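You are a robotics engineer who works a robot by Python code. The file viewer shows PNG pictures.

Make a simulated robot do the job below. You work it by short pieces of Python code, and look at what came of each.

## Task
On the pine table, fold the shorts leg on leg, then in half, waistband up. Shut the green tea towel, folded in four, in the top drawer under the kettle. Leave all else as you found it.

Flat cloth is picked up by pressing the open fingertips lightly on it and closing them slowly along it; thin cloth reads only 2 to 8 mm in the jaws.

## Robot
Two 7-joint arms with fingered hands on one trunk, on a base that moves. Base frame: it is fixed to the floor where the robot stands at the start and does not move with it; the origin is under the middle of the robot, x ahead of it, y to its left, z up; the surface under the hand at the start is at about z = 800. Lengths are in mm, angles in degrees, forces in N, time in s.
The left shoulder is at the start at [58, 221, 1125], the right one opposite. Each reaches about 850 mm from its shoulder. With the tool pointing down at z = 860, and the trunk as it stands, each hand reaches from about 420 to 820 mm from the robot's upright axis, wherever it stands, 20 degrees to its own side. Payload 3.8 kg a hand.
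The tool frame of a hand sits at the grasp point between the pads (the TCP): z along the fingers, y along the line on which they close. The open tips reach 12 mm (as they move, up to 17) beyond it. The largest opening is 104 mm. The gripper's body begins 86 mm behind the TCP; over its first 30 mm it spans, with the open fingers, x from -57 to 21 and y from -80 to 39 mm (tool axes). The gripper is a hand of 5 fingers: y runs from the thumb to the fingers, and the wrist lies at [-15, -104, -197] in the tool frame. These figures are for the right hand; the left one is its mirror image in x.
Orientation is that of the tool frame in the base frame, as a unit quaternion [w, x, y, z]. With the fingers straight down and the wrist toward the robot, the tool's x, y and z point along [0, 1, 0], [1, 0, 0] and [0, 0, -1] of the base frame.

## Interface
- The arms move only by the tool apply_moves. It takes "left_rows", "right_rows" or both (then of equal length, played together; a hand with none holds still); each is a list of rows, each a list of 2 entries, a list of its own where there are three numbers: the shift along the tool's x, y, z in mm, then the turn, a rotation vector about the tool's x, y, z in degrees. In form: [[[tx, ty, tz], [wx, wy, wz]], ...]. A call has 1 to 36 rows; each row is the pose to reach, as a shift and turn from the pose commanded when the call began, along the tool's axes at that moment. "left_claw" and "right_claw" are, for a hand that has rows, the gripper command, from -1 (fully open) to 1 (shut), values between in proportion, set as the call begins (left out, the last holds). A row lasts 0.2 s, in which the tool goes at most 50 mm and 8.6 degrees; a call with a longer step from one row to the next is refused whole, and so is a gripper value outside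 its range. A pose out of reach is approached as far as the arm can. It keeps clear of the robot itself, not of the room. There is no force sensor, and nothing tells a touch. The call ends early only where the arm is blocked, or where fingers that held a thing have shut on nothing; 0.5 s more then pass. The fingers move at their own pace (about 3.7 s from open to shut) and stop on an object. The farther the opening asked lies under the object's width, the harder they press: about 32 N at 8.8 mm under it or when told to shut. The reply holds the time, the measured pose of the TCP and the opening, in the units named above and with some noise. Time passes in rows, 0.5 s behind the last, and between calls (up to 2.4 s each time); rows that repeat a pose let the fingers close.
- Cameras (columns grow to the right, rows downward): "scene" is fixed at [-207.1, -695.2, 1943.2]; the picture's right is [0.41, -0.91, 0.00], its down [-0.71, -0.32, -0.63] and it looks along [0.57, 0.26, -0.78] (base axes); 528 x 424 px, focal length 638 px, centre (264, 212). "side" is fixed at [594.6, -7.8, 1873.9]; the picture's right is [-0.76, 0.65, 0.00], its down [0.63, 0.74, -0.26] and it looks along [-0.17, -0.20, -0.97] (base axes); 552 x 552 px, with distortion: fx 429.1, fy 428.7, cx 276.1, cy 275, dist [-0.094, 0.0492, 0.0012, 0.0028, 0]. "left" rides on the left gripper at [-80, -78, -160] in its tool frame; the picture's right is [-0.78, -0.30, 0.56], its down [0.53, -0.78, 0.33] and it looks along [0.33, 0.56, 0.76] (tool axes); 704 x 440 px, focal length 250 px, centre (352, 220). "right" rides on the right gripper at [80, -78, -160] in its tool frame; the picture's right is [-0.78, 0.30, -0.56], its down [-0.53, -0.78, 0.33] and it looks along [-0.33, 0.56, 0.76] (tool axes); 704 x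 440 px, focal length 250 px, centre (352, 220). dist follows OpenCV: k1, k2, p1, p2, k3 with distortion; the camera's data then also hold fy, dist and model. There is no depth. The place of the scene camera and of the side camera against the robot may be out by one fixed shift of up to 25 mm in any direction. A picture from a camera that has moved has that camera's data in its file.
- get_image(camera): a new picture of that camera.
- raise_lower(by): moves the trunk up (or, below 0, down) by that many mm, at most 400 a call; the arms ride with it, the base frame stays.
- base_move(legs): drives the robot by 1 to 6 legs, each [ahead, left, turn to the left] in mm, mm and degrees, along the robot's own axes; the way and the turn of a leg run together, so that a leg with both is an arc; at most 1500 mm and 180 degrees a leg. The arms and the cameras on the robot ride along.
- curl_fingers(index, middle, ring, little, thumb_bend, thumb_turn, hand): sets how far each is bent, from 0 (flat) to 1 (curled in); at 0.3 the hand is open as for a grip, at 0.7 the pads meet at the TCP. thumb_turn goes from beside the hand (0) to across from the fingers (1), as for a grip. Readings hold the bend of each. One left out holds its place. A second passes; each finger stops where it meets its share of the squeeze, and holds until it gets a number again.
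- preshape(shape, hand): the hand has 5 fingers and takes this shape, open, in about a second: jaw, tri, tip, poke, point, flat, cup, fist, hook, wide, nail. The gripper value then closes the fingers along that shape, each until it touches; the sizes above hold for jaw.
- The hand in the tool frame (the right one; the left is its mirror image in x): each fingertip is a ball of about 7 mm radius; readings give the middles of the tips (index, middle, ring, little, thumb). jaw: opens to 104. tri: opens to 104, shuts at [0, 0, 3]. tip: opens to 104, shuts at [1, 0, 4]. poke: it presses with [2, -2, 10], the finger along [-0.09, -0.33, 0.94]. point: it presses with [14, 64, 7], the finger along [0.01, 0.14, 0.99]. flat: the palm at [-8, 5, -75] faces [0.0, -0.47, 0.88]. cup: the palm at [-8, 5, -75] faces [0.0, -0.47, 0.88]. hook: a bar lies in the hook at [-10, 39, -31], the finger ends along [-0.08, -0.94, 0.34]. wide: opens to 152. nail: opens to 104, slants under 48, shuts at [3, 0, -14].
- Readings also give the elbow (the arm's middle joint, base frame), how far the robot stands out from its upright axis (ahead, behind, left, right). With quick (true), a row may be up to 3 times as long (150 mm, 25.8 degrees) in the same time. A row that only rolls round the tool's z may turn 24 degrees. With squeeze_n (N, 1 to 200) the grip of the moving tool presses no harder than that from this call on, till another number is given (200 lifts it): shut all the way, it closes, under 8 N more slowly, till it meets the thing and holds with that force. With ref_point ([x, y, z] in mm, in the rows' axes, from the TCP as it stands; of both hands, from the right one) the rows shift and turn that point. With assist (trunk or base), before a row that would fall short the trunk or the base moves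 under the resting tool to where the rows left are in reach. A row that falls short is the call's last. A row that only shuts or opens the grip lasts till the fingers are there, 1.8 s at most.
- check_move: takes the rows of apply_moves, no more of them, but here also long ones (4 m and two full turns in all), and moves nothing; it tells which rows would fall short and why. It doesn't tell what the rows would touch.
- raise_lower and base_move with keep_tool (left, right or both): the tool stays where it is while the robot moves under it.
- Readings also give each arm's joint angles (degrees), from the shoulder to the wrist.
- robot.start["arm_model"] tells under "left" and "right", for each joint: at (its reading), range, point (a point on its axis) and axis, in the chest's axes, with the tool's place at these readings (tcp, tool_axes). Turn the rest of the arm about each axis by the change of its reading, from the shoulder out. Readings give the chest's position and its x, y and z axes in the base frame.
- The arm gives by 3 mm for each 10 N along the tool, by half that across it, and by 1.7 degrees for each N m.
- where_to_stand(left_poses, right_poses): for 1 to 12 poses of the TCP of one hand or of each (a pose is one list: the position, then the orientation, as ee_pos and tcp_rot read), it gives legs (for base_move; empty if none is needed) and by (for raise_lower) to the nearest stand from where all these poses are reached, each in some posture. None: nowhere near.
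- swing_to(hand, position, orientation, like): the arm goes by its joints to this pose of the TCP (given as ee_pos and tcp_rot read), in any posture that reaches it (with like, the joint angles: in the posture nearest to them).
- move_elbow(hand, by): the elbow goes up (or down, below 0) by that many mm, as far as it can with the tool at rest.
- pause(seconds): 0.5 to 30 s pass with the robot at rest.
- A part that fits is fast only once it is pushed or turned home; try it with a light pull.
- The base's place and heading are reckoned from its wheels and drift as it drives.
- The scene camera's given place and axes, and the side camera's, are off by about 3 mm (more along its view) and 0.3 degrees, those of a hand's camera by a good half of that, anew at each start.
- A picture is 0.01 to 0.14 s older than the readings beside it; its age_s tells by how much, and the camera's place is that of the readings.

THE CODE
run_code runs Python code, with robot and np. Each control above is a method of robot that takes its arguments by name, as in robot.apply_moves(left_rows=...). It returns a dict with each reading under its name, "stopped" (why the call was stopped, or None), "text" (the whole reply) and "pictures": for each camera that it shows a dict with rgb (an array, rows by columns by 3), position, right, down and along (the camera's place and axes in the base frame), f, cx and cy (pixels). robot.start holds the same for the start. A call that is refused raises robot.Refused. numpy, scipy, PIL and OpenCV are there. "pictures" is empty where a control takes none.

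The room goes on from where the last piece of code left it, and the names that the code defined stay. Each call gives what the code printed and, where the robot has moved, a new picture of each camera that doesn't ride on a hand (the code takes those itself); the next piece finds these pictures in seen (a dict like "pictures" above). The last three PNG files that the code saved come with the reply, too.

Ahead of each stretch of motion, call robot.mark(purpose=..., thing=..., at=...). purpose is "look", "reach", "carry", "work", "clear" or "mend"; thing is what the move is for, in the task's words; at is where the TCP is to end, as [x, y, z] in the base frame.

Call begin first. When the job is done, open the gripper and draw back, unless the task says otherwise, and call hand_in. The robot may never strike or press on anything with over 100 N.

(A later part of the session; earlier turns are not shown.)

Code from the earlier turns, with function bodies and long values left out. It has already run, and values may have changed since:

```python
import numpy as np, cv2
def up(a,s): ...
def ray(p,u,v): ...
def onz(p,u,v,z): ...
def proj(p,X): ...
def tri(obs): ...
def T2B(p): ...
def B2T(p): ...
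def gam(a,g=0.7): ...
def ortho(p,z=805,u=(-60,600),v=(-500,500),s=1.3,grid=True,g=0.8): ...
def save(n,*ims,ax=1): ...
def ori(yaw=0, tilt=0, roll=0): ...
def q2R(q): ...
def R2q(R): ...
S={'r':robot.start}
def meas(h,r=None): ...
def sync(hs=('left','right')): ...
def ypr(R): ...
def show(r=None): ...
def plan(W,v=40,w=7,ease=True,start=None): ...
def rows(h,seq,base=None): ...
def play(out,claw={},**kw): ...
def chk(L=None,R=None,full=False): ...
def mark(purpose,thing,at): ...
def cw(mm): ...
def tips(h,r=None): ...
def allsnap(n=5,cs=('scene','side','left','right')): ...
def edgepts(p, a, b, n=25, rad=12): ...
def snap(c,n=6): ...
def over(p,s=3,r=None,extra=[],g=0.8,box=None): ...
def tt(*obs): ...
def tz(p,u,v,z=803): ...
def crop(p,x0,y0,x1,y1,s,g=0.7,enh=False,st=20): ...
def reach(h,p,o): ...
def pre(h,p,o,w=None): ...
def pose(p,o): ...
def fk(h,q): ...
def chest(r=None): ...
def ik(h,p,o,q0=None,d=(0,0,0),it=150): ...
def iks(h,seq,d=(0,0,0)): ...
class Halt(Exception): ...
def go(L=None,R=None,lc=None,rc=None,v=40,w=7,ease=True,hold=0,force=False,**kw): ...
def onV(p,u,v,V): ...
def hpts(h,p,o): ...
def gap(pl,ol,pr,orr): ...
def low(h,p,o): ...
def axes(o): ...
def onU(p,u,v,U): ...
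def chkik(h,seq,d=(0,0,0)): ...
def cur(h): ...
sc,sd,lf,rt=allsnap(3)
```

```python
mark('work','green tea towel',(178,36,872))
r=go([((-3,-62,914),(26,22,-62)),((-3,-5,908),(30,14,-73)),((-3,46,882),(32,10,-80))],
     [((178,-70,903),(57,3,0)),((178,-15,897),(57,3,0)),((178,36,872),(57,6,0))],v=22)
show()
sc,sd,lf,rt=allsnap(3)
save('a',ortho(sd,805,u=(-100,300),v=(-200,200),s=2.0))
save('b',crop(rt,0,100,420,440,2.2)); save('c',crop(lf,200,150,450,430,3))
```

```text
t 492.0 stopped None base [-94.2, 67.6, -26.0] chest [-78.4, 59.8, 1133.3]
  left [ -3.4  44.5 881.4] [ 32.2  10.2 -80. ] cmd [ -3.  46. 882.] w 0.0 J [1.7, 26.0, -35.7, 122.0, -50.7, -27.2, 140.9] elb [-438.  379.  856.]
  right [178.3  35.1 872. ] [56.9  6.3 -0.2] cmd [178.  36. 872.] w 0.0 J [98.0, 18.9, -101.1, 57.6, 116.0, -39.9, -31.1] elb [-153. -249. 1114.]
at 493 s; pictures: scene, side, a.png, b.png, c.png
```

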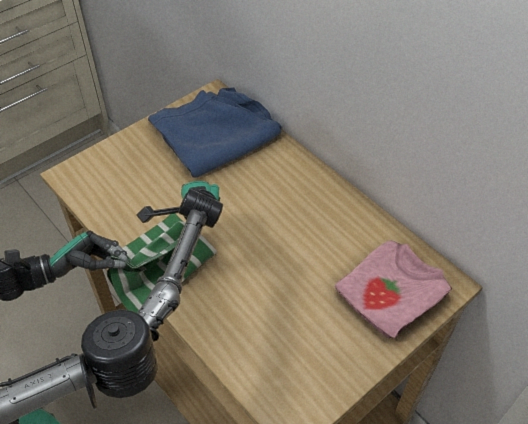

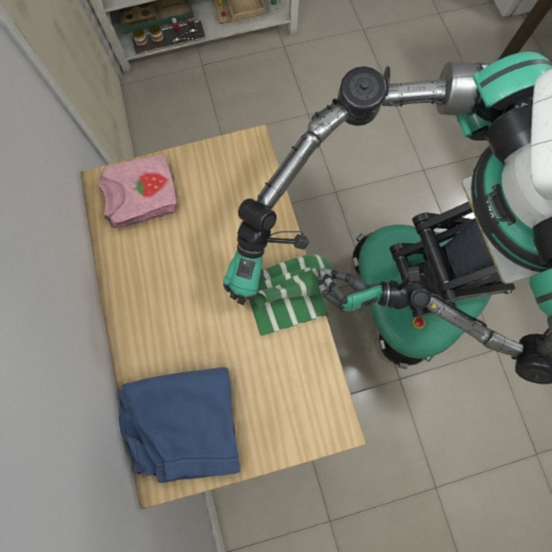

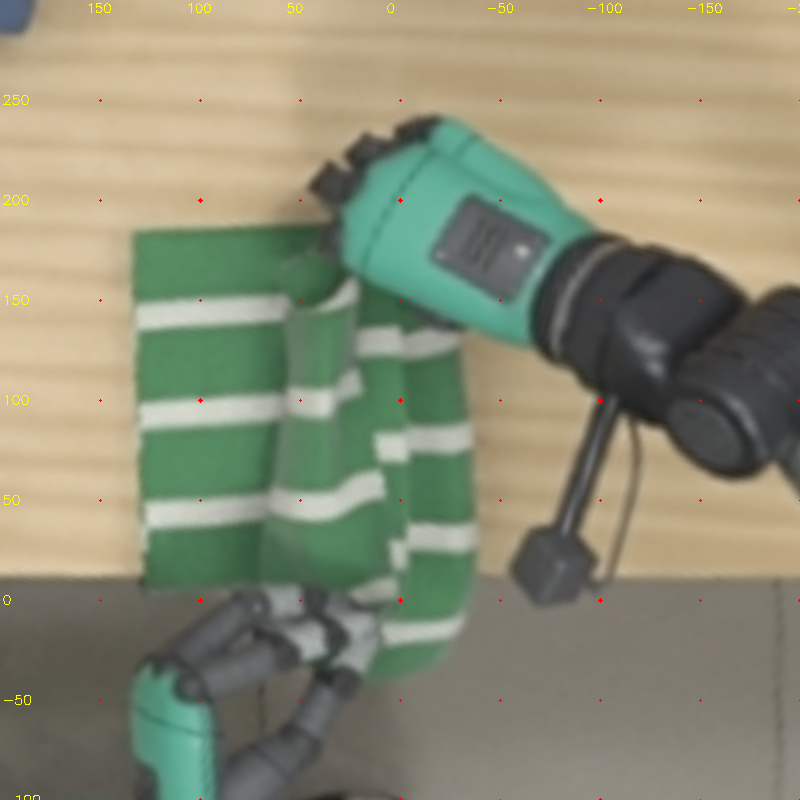

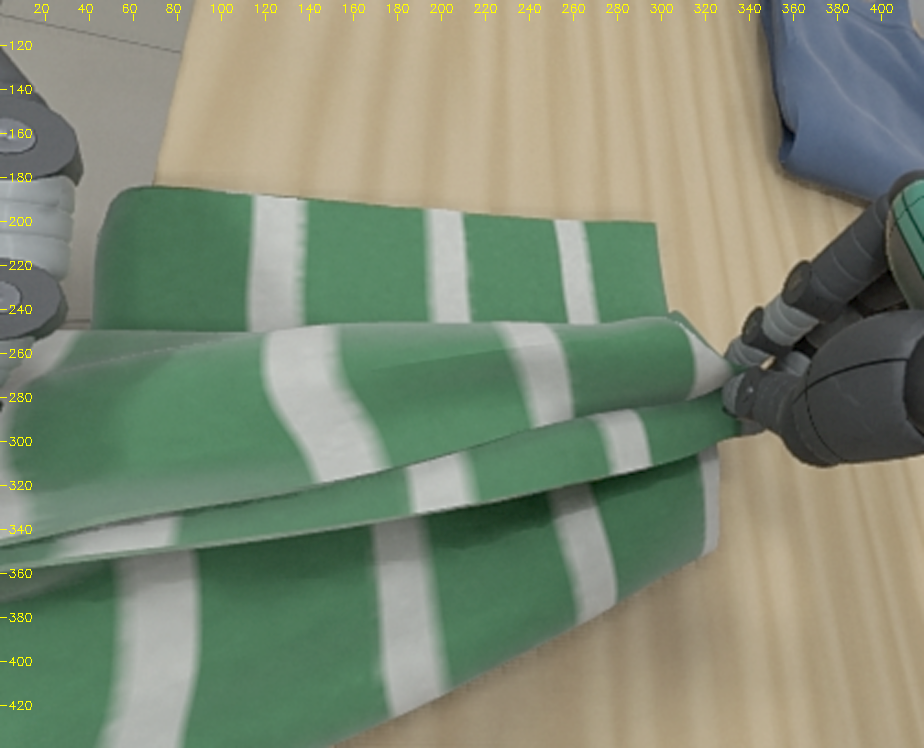

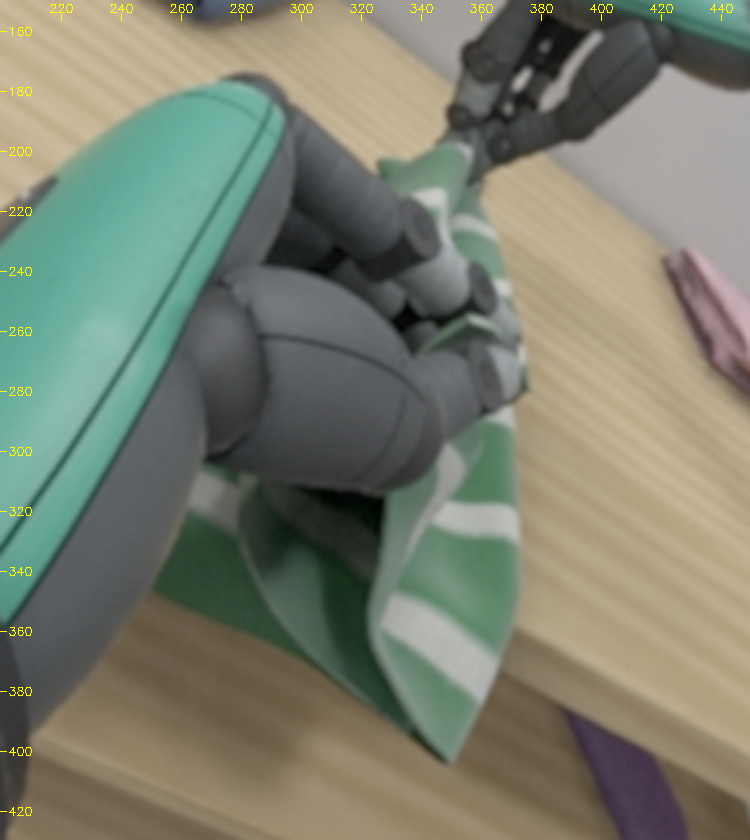

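```python
print(tz(rt,326,348,808),tz(rt,200,413,808),tz(rt,297,201))
mark('work','green tea towel',(178,70,832))
r=go([((-4,84,848),(32,10,-80))],[((178,70,832),(57,10,0))],v=12)
show()
sc,sd,lf,rt=allsnap(3)
save('a',ortho(sd,805,u=(-100,300),v=(-200,200),s=2.0))
save('b',crop(rt,0,150,420,440,2.2)); save('c',crop(lf,200,150,450,430,3))
```

```text
[185.9 -21.5 808. ] [ 89.  -34.5 808. ] [184.8 128.9 803. ]
t 494.5 stopped None base [-94.2, 67.6, -26.0] chest [-78.2, 59.7, 1133.2]
  left [ -4.   82.5 847.5] [ 32.2  10.2 -80. ] cmd [ -4.  84. 848.] w 0.0 J [-6.4, 23.7, -26.0, 118.8, -57.2, -15.6, 145.9] elb [-475.  373.  857.]
  right [177.4  68.9 831.7] [56.9 10.1  0. ] cmd [178.  70. 832.] w 0.0 J [92.8, 15.1, -101.4, 54.7, 117.5, -32.6, -34.1] elb [-152. -230. 1088.]
at 495 s; pictures: scene, side, a.png, b.png, c.png
```

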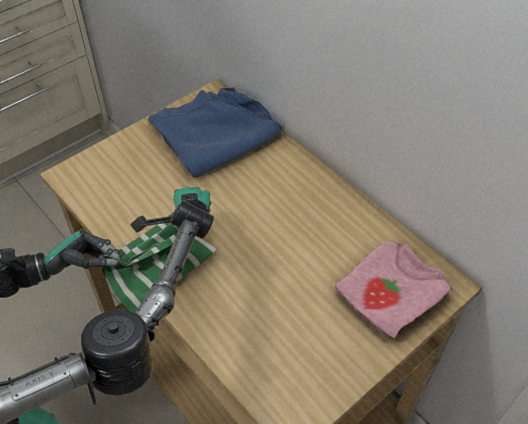

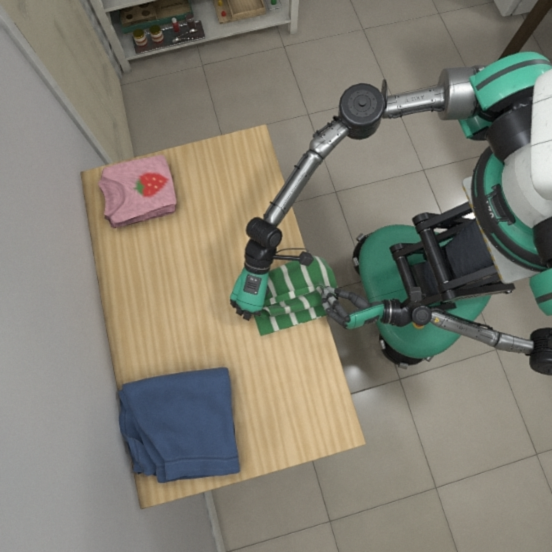

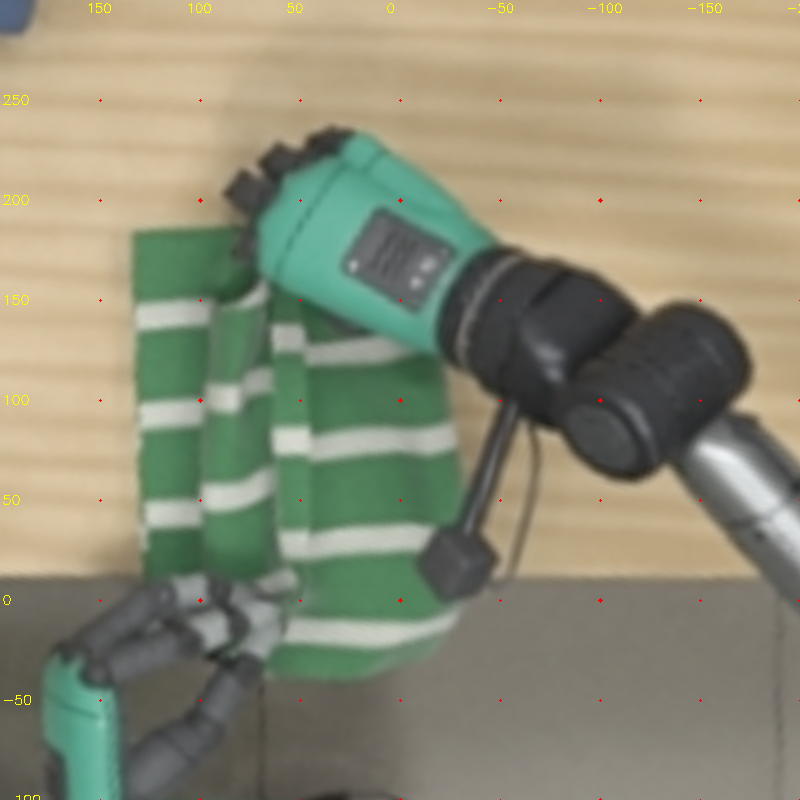

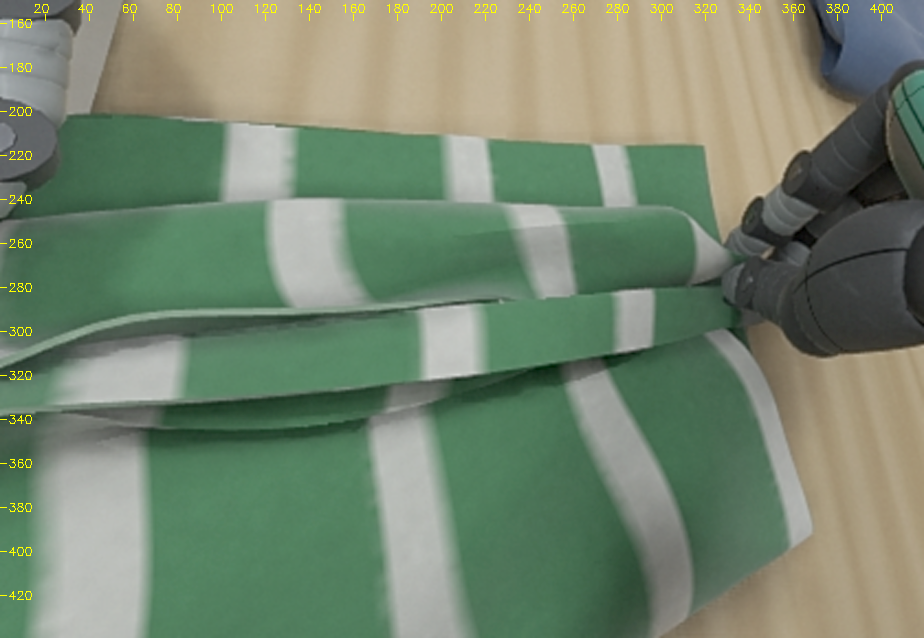

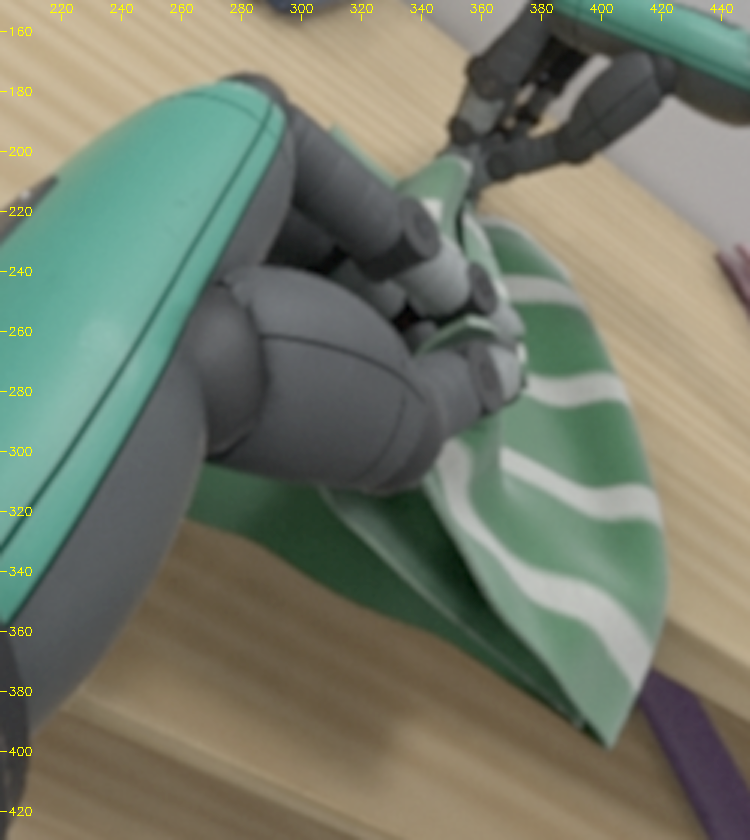

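```python
print(tz(rt,368,392,808),tz(rt,300,437,808))
mark('clear','green tea towel',(186,125,890))
r=go([((-6,94,850),(32,10,-80))],[((184,80,836),(57,10,0))],lc=cw(28),rc=cw(28),v=3,ease=False)
r=go([((-16,135,858),(28,12,-78)),((-55,170,870),(15,20,-65))],[((188,108,852),(55,15,0)),((186,122,900),(48,20,0))],v=16)
show()
sc,sd,lf,rt=allsnap(3)
save('a',ortho(sd,805,u=(-100,300),v=(-200,200),s=2.0))
save('b',lf['rgb'],rt['rgb'],ax=0)
```

```text
[186.9 -18.4 808. ] [131.1 -21.9 808. ]
t 498.3 stopped None base [-94.2, 67.6, -26.0] chest [-78.6, 59.9, 1134.1]
  left [-54.9 168.2 869.6] [ 14.9  20.2 -65. ] cmd [-55. 170. 870.] w 28.8 J [-21.0, 52.8, -7.9, 131.1, -49.0, -5.5, 146.3] elb [-489.  497.  958.]
  right [186.3 120.6 899.6] [47.9 20.   0.2] cmd [186. 122. 900.] w 28.6 J [105.2, 13.2, -114.6, 65.1, 109.1, -14.7, -3.8] elb [-148. -222. 1145.]
at 498 s; pictures: scene, side, a.png, b.png
```

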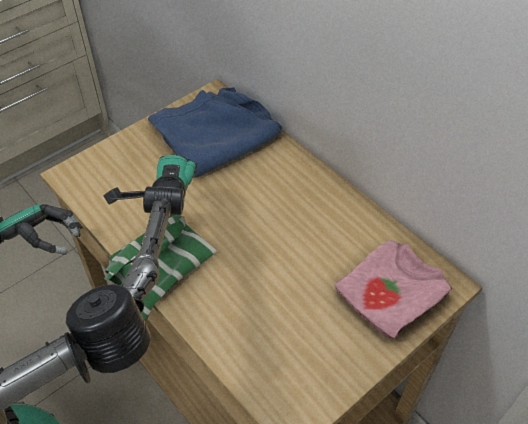

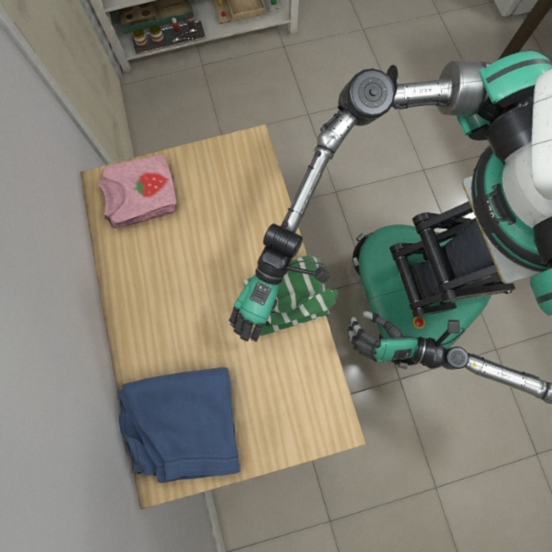

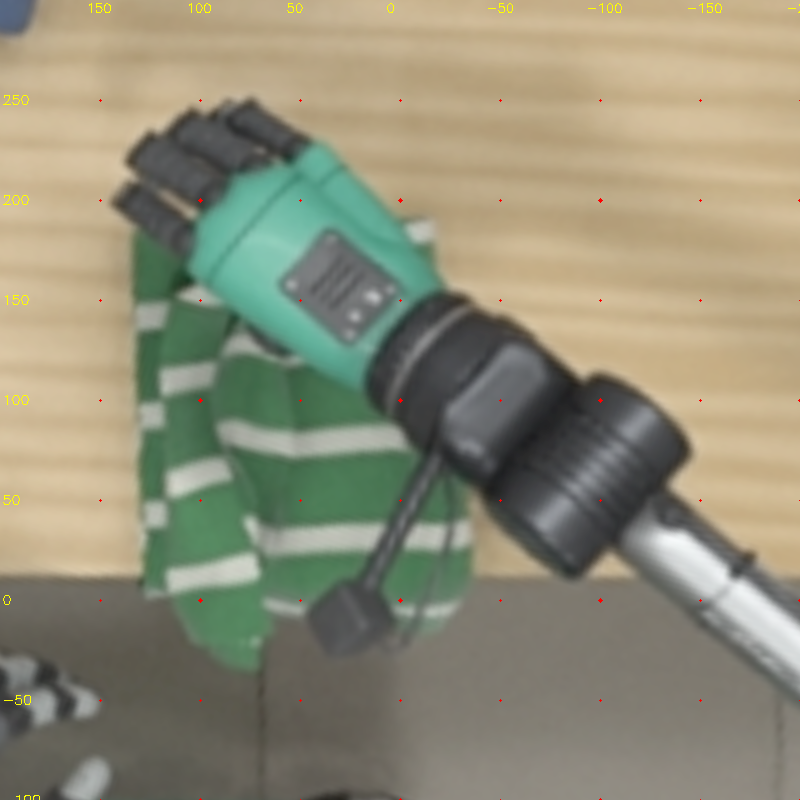

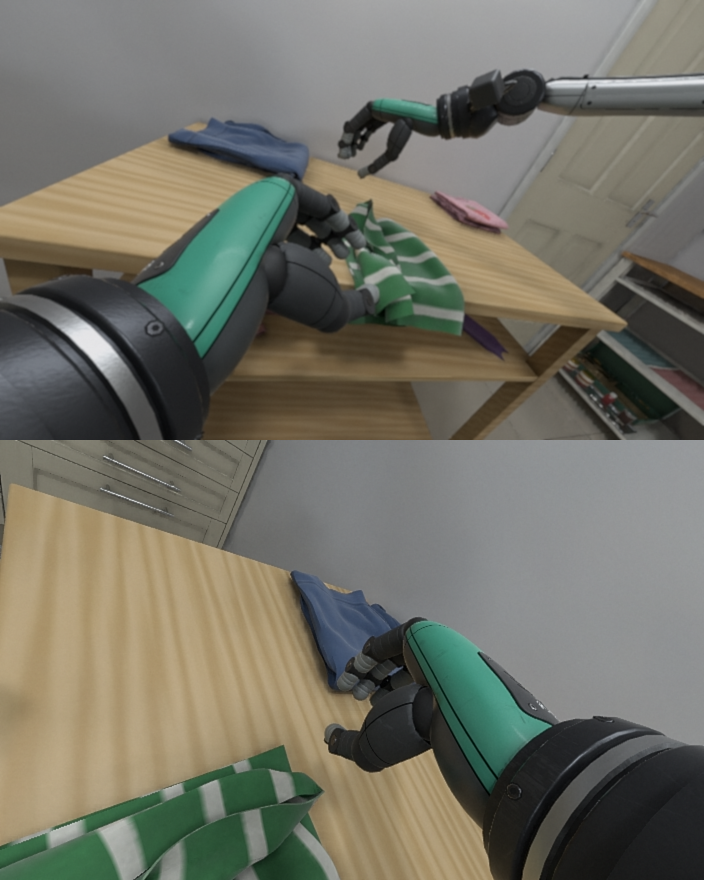

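```python
sc,sd,lf,rt=allsnap(6)
save('a',crop(rt,0,280,380,440,2.7))
save('b',crop(lf,320,180,490,350,5))
save('c',crop(sc,90,190,240,330,6))
```

```text
at 498 s; pictures: a.png, b.png, c.png
```

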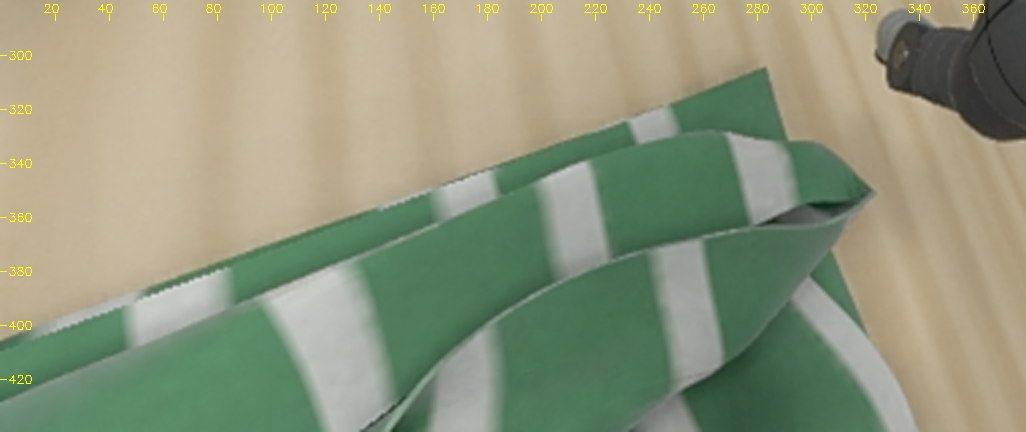

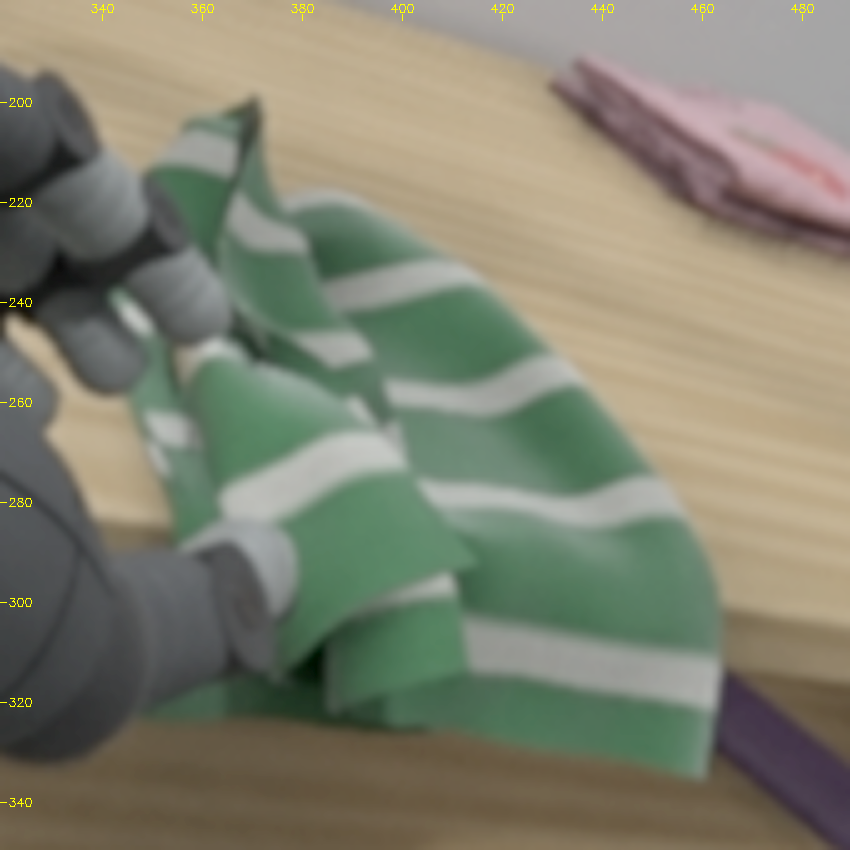

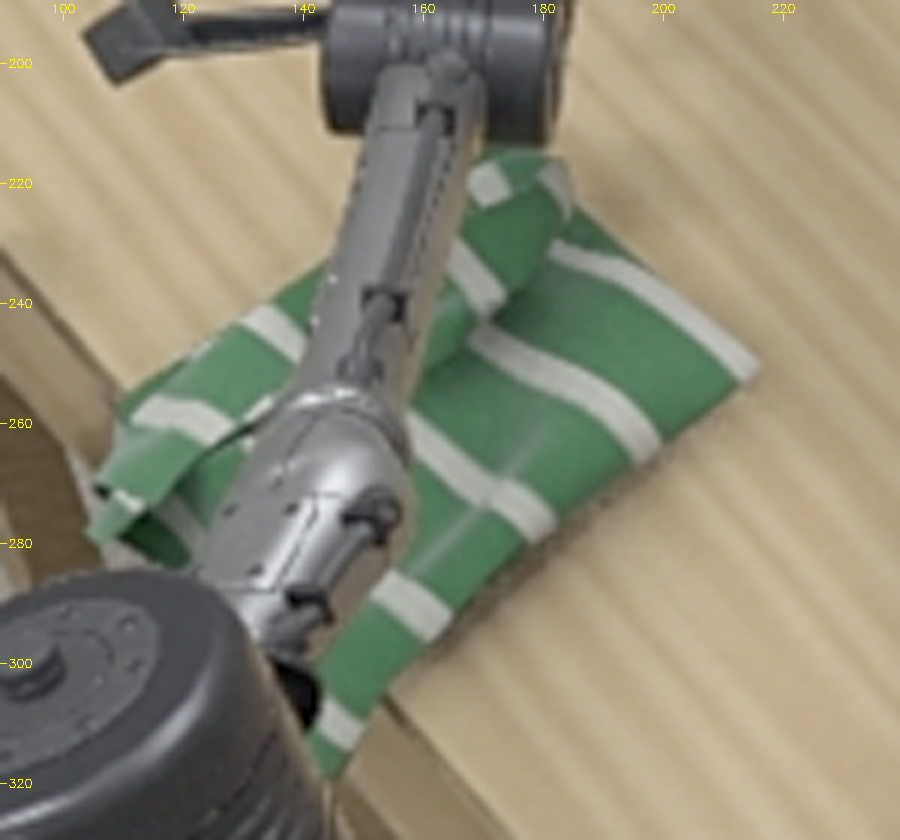

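```python
print('far tip',tt((rt,323,351),(lf,370,199)))
print('outer edge stripe 130',tt((rt,250,371),(lf,366,221)))
print('outer crease stripe 130',tt((rt,258,421),(lf,381,228)))
print('inner near corner',tt((lf,415,292),(sc,105,271)))
print('outer near corner',tt((lf,414,313),(sc,104,278)))
save('a',crop(sd,240,240,360,350,8))
```

```text
far tip (array([178.3,  76.7, 845.4]), [1.4, 1.4])
outer edge stripe 130 (array([130.6,  89.4, 824.5]), [1.7, 1.7])
outer crease stripe 130 (array([129.1,  59.8, 818.8]), [2.4, 2.4])
inner near corner (array([-27.3,  83. , 831. ]), [1.5, 1.5])
outer near corner (array([-36.3,  80.6, 813.2]), [3.3, 3.3])
at 498 s; pictures: a.png
```

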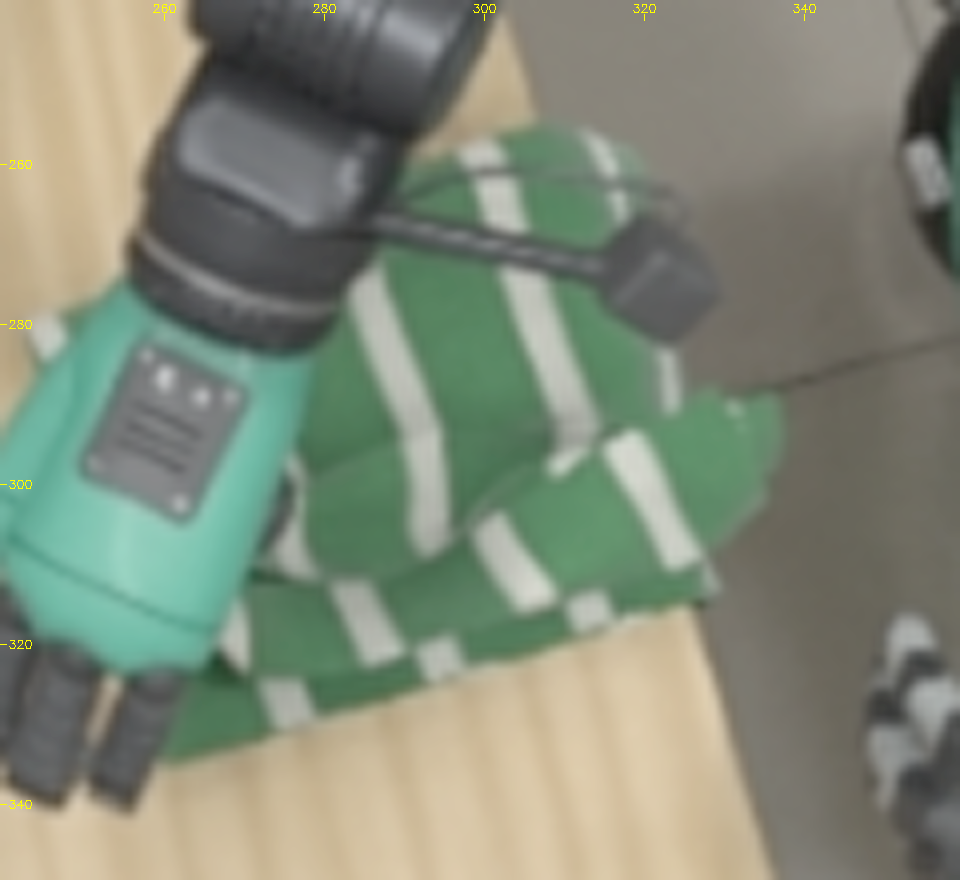

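```python
def tcp_for(tip_tool, P, o):
    return np.array(P,float)-ori(*o)@np.array(tip_tool,float)
# present tips in the tool frame
r=S['r']
print([k for k in r.keys()])
for h,p,o in (('right',(186.3,120.6,899.6),(47.9,20,0.2)),('left',(-54.9,168.2,869.6),(14.9,20.2,-65))):
    print(h,np.round([ori(*o).T@(B2T(t)-np.array(p)) for t in tips(h)],1).tolist())
TH=(0,-37,9)
o=(55,30,0)
seq=[(tcp_for(TH,P,o),o) for P in [(50,15,865),(32,30,818),(32,80,817),(40,150,816),(60,165,860)]]
chkik('right',[(tuple(np.round(p)),o) for p,o in seq])
pl=np.array((-110,240,830.)); ol=(-25,65,0)
chkik('left',[(tuple(pl),ol)])
for p,o in seq: print(gap(pl,ol,p,o), {k:np.round(v).tolist() for k,v in hpts('right',p,o).items() if k in('thb','cam','palm','wr')})
```

```text
['stopped', 'text', 't', 'left_ee_pos', 'left_tcp_rot', 'left_grip_width', 'left_shape', 'left_bend', 'left_fingertips', 'left_joint angles', 'left_elbow', 'right_ee_pos', 'right_tcp_rot', 'right_grip_width', 'right_shape', 'right_bend', 'right_fingertips', 'right_joint angles', 'right_elbow', "left joints allow a turn about the tool's z of", "right joints allow a turn about the tool's z of", 'trunk travel left (down, up)', 'robot x, y, heading', 'stands out', 'chest position', 'chest axes', 'pictures']
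right [[6.2, 20.8, 3.5], [-10.6, 21.3, 4.7], [-27.0, 21.2, -0.2], [-43.6, 23.7, -11.8], [-0.1, -21.6, 3.5]]
left [[-5.9, 20.7, 4.5], [11.1, 21.0, 3.8], [27.8, 20.5, 1.2], [42.5, 24.1, -11.9], [-1.0, -22.2, 3.5]]
right (np.float64(66.0), np.float64(38.0), np.float64(891.0)) (55, 30, 0) [ 113.   41. -126.  104.  120.    6.  -25.] 0.0 0.0 [-208. -354. 1166.]
right (np.float64(48.0), np.float64(53.0), np.float64(844.0)) (55, 30, 0) [ 105.   39. -125.  104.  130.   12.  -39.] 0.0 0.0 [-199. -346. 1136.]
right (np.float64(48.0), np.float64(103.0), np.float64(843.0)) (55, 30, 0) [ 108.   28. -129.  101.  139.   17.  -41.] 0.0 0.0 [-173. -300. 1150.]
right (np.float64(56.0), np.float64(173.0), np.float64(842.0)) (55, 30, 0) [ 109.   14. -130.   93.  148.   21.  -39.] 0.0 0.0 [-151. -229. 1159.]
right (np.float64(76.0), np.float64(188.0), np.float64(886.0)) (55, 30, 0) [ 118.    8. -134.   90.  146.   18.  -27.] 0.0 0.0 [-155. -204. 1200.]
left (np.float64(-110.0), np.float64(240.0), np.float64(830.0)) (-25, 65, 0) [-39.  11.  11. 125. -32.  36.  48.] 0.0 0.0 [-620.  333.  916.]
(242, 'idx', 'idx') {'palm': [44.0, -19.0, 973.0], 'thb': [19.0, -20.0, 929.0], 'wr': [-30.0, -126.0, 1010.0], 'cam': [-84.0, -37.0, 991.0]}
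(209, 'idx', 'pipI') {'palm': [26.0, -4.0, 926.0], 'thb': [1.0, -5.0, 882.0], 'wr': [-48.0, -111.0, 963.0], 'cam': [-102.0, -22.0, 944.0]}
(177, 'idx', 'pipI') {'palm': [26.0, 46.0, 925.0], 'thb': [1.0, 45.0, 881.0], 'wr': [-48.0, -61.0, 962.0], 'cam': [-102.0, 28.0, 943.0]}
(123, 'pipI', 'cam') {'palm': [34.0, 116.0, 924.0], 'thb': [9.0, 115.0, 880.0], 'wr': [-40.0, 9.0, 961.0], 'cam': [-94.0, 98.0, 942.0]}
(140, 'knI', 'cam') {'palm': [54.0, 131.0, 968.0], 'thb': [29.0, 130.0, 924.0], 'wr': [-20.0, 24.0, 1005.0], 'cam': [-74.0, 113.0, 986.0]}
at 498 s; pictures: none, as the robot has not moved
```

```python
mark('mend','green tea towel',(50,55,858))
o=(55,30,0)
r=go([((-85,205,850),(-5,42,-32)),((-105,235,832),(-25,65,0))],[((110,70,900),(52,26,0)),((50,55,858),o)],lc=cw(57),rc=cw(60),v=30)
show()
print(np.round([B2T(t) for t in tips('right')]))
sc,sd,lf,rt=allsnap(3)
save('b',lf['rgb'],rt['rgb'],ax=0)
save('a',crop(rt,150,150,480,440,3))
```

```text
t 501.0 stopped None base [-94.2, 67.6, -26.0] chest [-78.6, 60.2, 1133.9]
  left [-105.3  233.3  832.1] [-24.9  65.   -0.1] cmd [-105.  235.  832.] w 56.3 J [-35.6, 0.1, 14.2, 125.0, -49.6, 40.9, 60.8] elb [-615.  278.  901.]
  right [ 49.9  54.2 858.9] [54.7 30.  -0.2] cmd [ 50.  55. 858.] w 57.6 J [115.6, 33.8, -135.7, 105.5, 123.4, 16.9, -24.0] elb [-191. -326. 1179.]
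[[ 64.  85. 874.]
 [ 79.  75. 874.]
 [ 91.  65. 878.]
 [101.  52. 889.]
 [ 31.  28. 837.]]
at 501 s; pictures: scene, side, b.png, a.png
```

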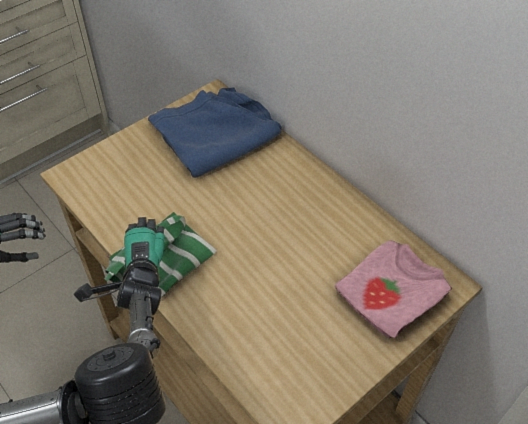

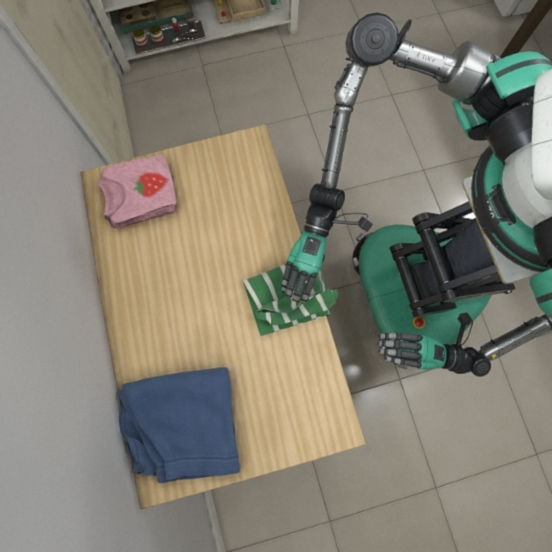

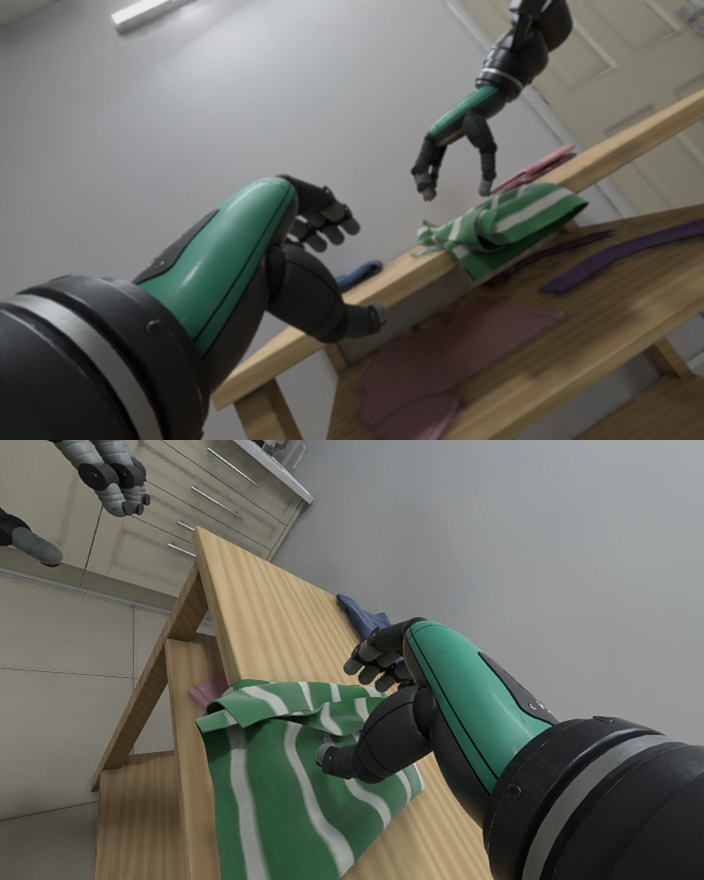

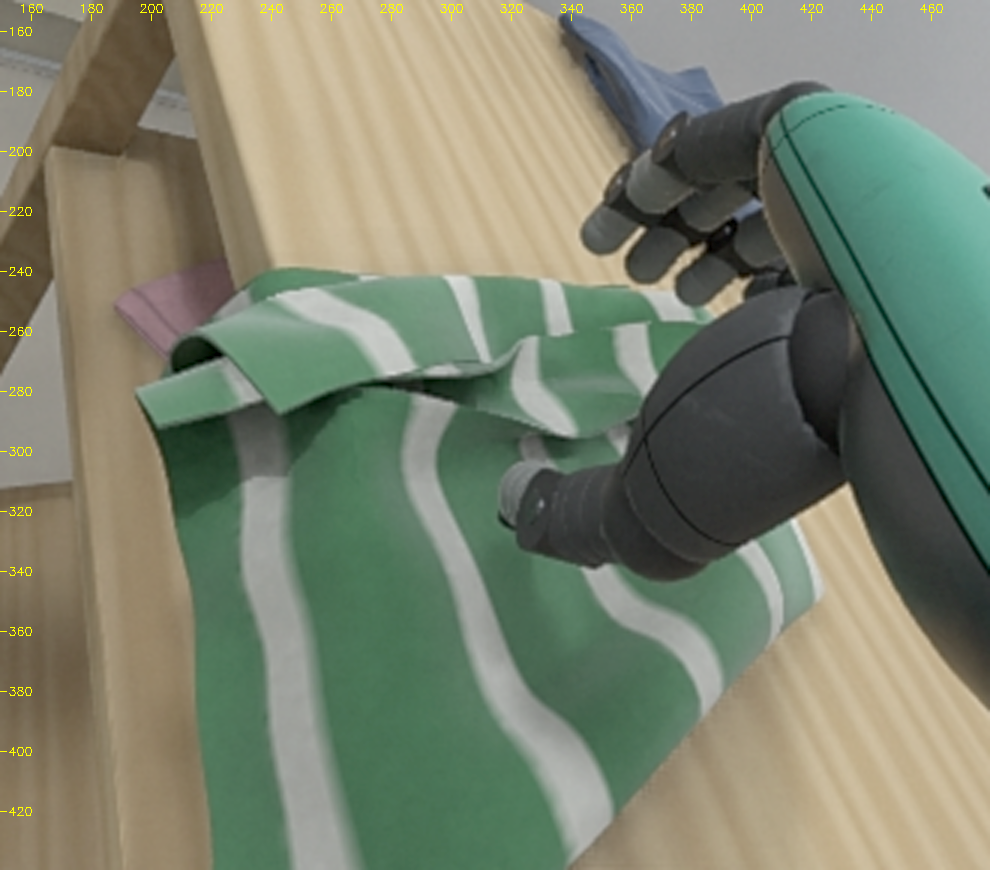

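```python
mark('mend','green tea towel',(50,172,839))
o=(55,30,0)
r=go(None,[((47,76,842),o),((46,125,840),o),((50,172,839),o)],v=11)
show()
sc,sd,lf,rt=allsnap(3)
save('b',lf['rgb'],rt['rgb'],ax=0)
save('a',crop(rt,150,150,480,440,3))
```

```text
t 504.0 stopped None base [-94.2, 67.6, -26.0] chest [-78.4, 60.0, 1133.5]
  left [-105.3  233.2  832. ] [-24.6  65.   -0.2] cmd [-105.  235.  832.] w 56.3 J [-35.7, 0.1, 14.2, 125.1, -49.6, 40.9, 60.9] elb [-615.  278.  901.]
  right [ 49.9 171.4 839.4] [54.7 30.  -0.1] cmd [ 50. 172. 839.] w 57.8 J [112.2, 11.6, -134.2, 94.9, 146.4, 23.8, -34.4] elb [-150. -220. 1172.]
at 504 s; pictures: scene, side, b.png, a.png
```

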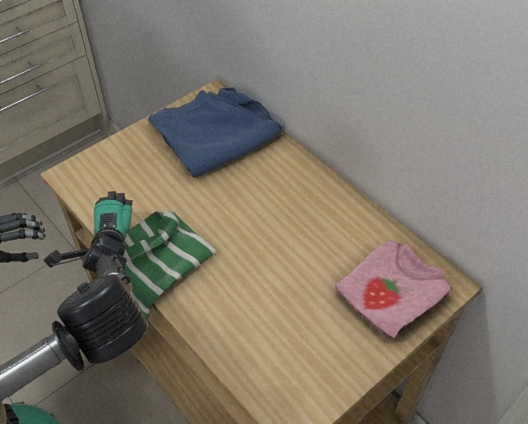

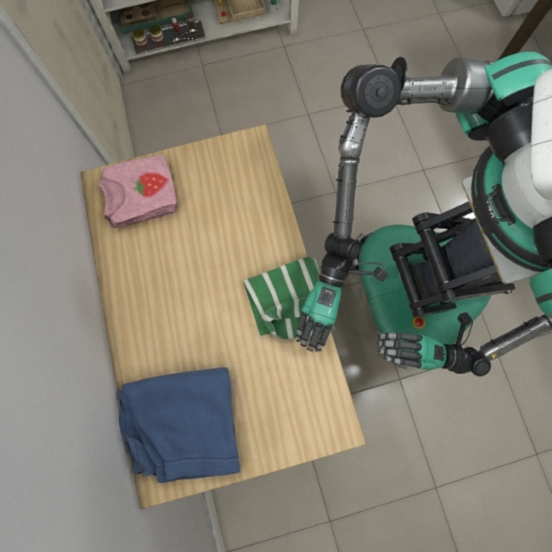

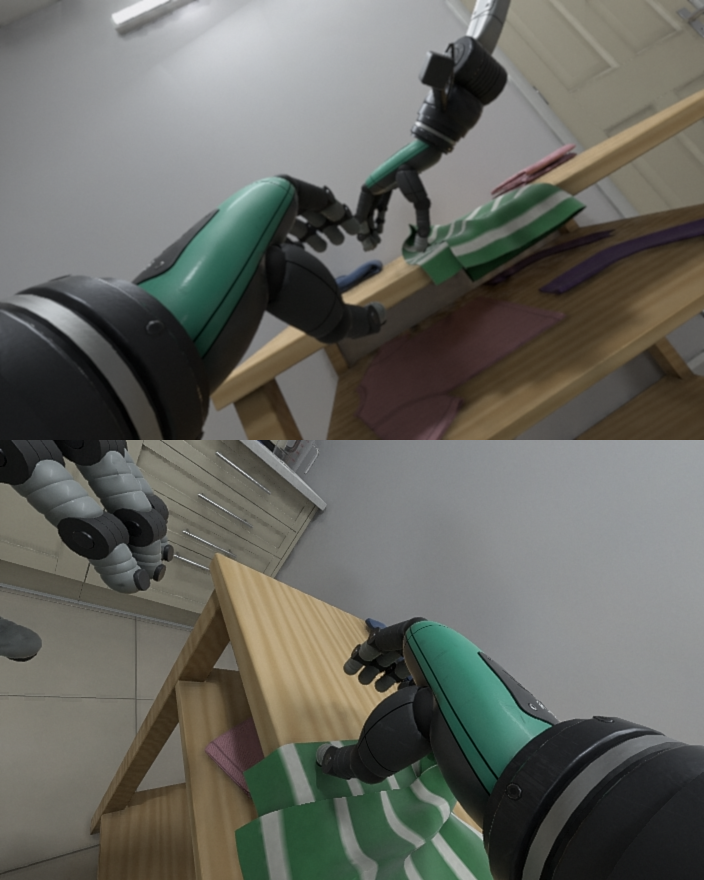

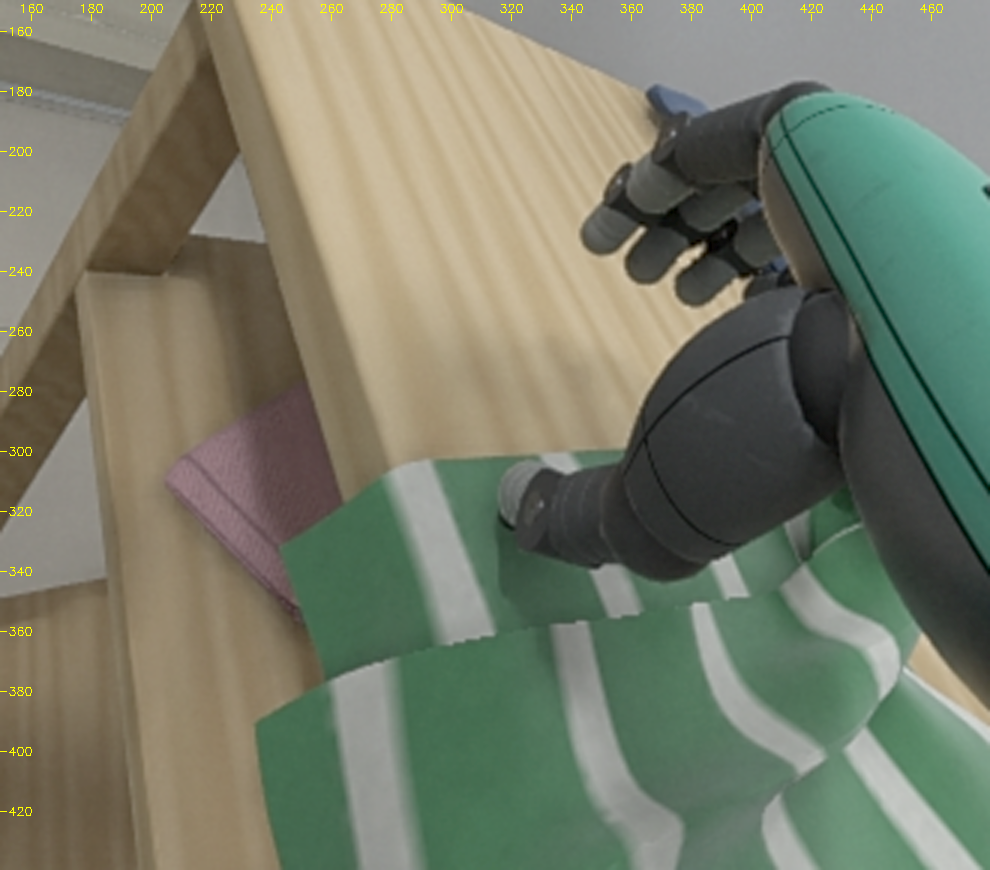

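```python
print('inner edge',tz(rt,285,304,805),tz(rt,355,300,805),'outer edge',tz(rt,340,357,807),tz(rt,383,351,807),tz(rt,270,373,800))
mark('mend','green tea towel',(150,40,868))
o=(55,30,0)
r=go(None,[((70,160,875),o),((120,90,892),o),((150,40,868),o)],v=30)
show()
sc,sd,lf,rt=allsnap(4)
save('b',ortho(sd,805,u=(-100,300),v=(-150,250),s=2.0))
save('a',crop(rt,100,150,480,440,2.7))
save('c',crop(lf,370,150,600,310,4))
```

```text
inner edge [ 11.7 164.8 805. ] [ 87.  159.3 805. ] outer edge [ 37.8 120.  807. ] [ 85.2 111.7 807. ] [-10.  127.6 800. ]
t 506.4 stopped None base [-94.2, 67.6, -26.0] chest [-78.3, 59.9, 1133.2]
  left [-105.4  233.2  832.2] [-24.6  65.   -0.2] cmd [-105.  235.  832.] w 56.3 J [-35.7, 0.1, 14.2, 125.2, -49.6, 40.8, 60.9] elb [-615.  278.  900.]
  right [149.4  37.9 867.8] [54.7 30.   0.3] cmd [150.  40. 868.] w 57.8 J [86.6, 35.7, -94.7, 80.1, 127.2, -13.6, -48.6] elb [-193. -328. 1068.]
at 506 s; pictures: scene, side, b.png, a.png, c.png
```

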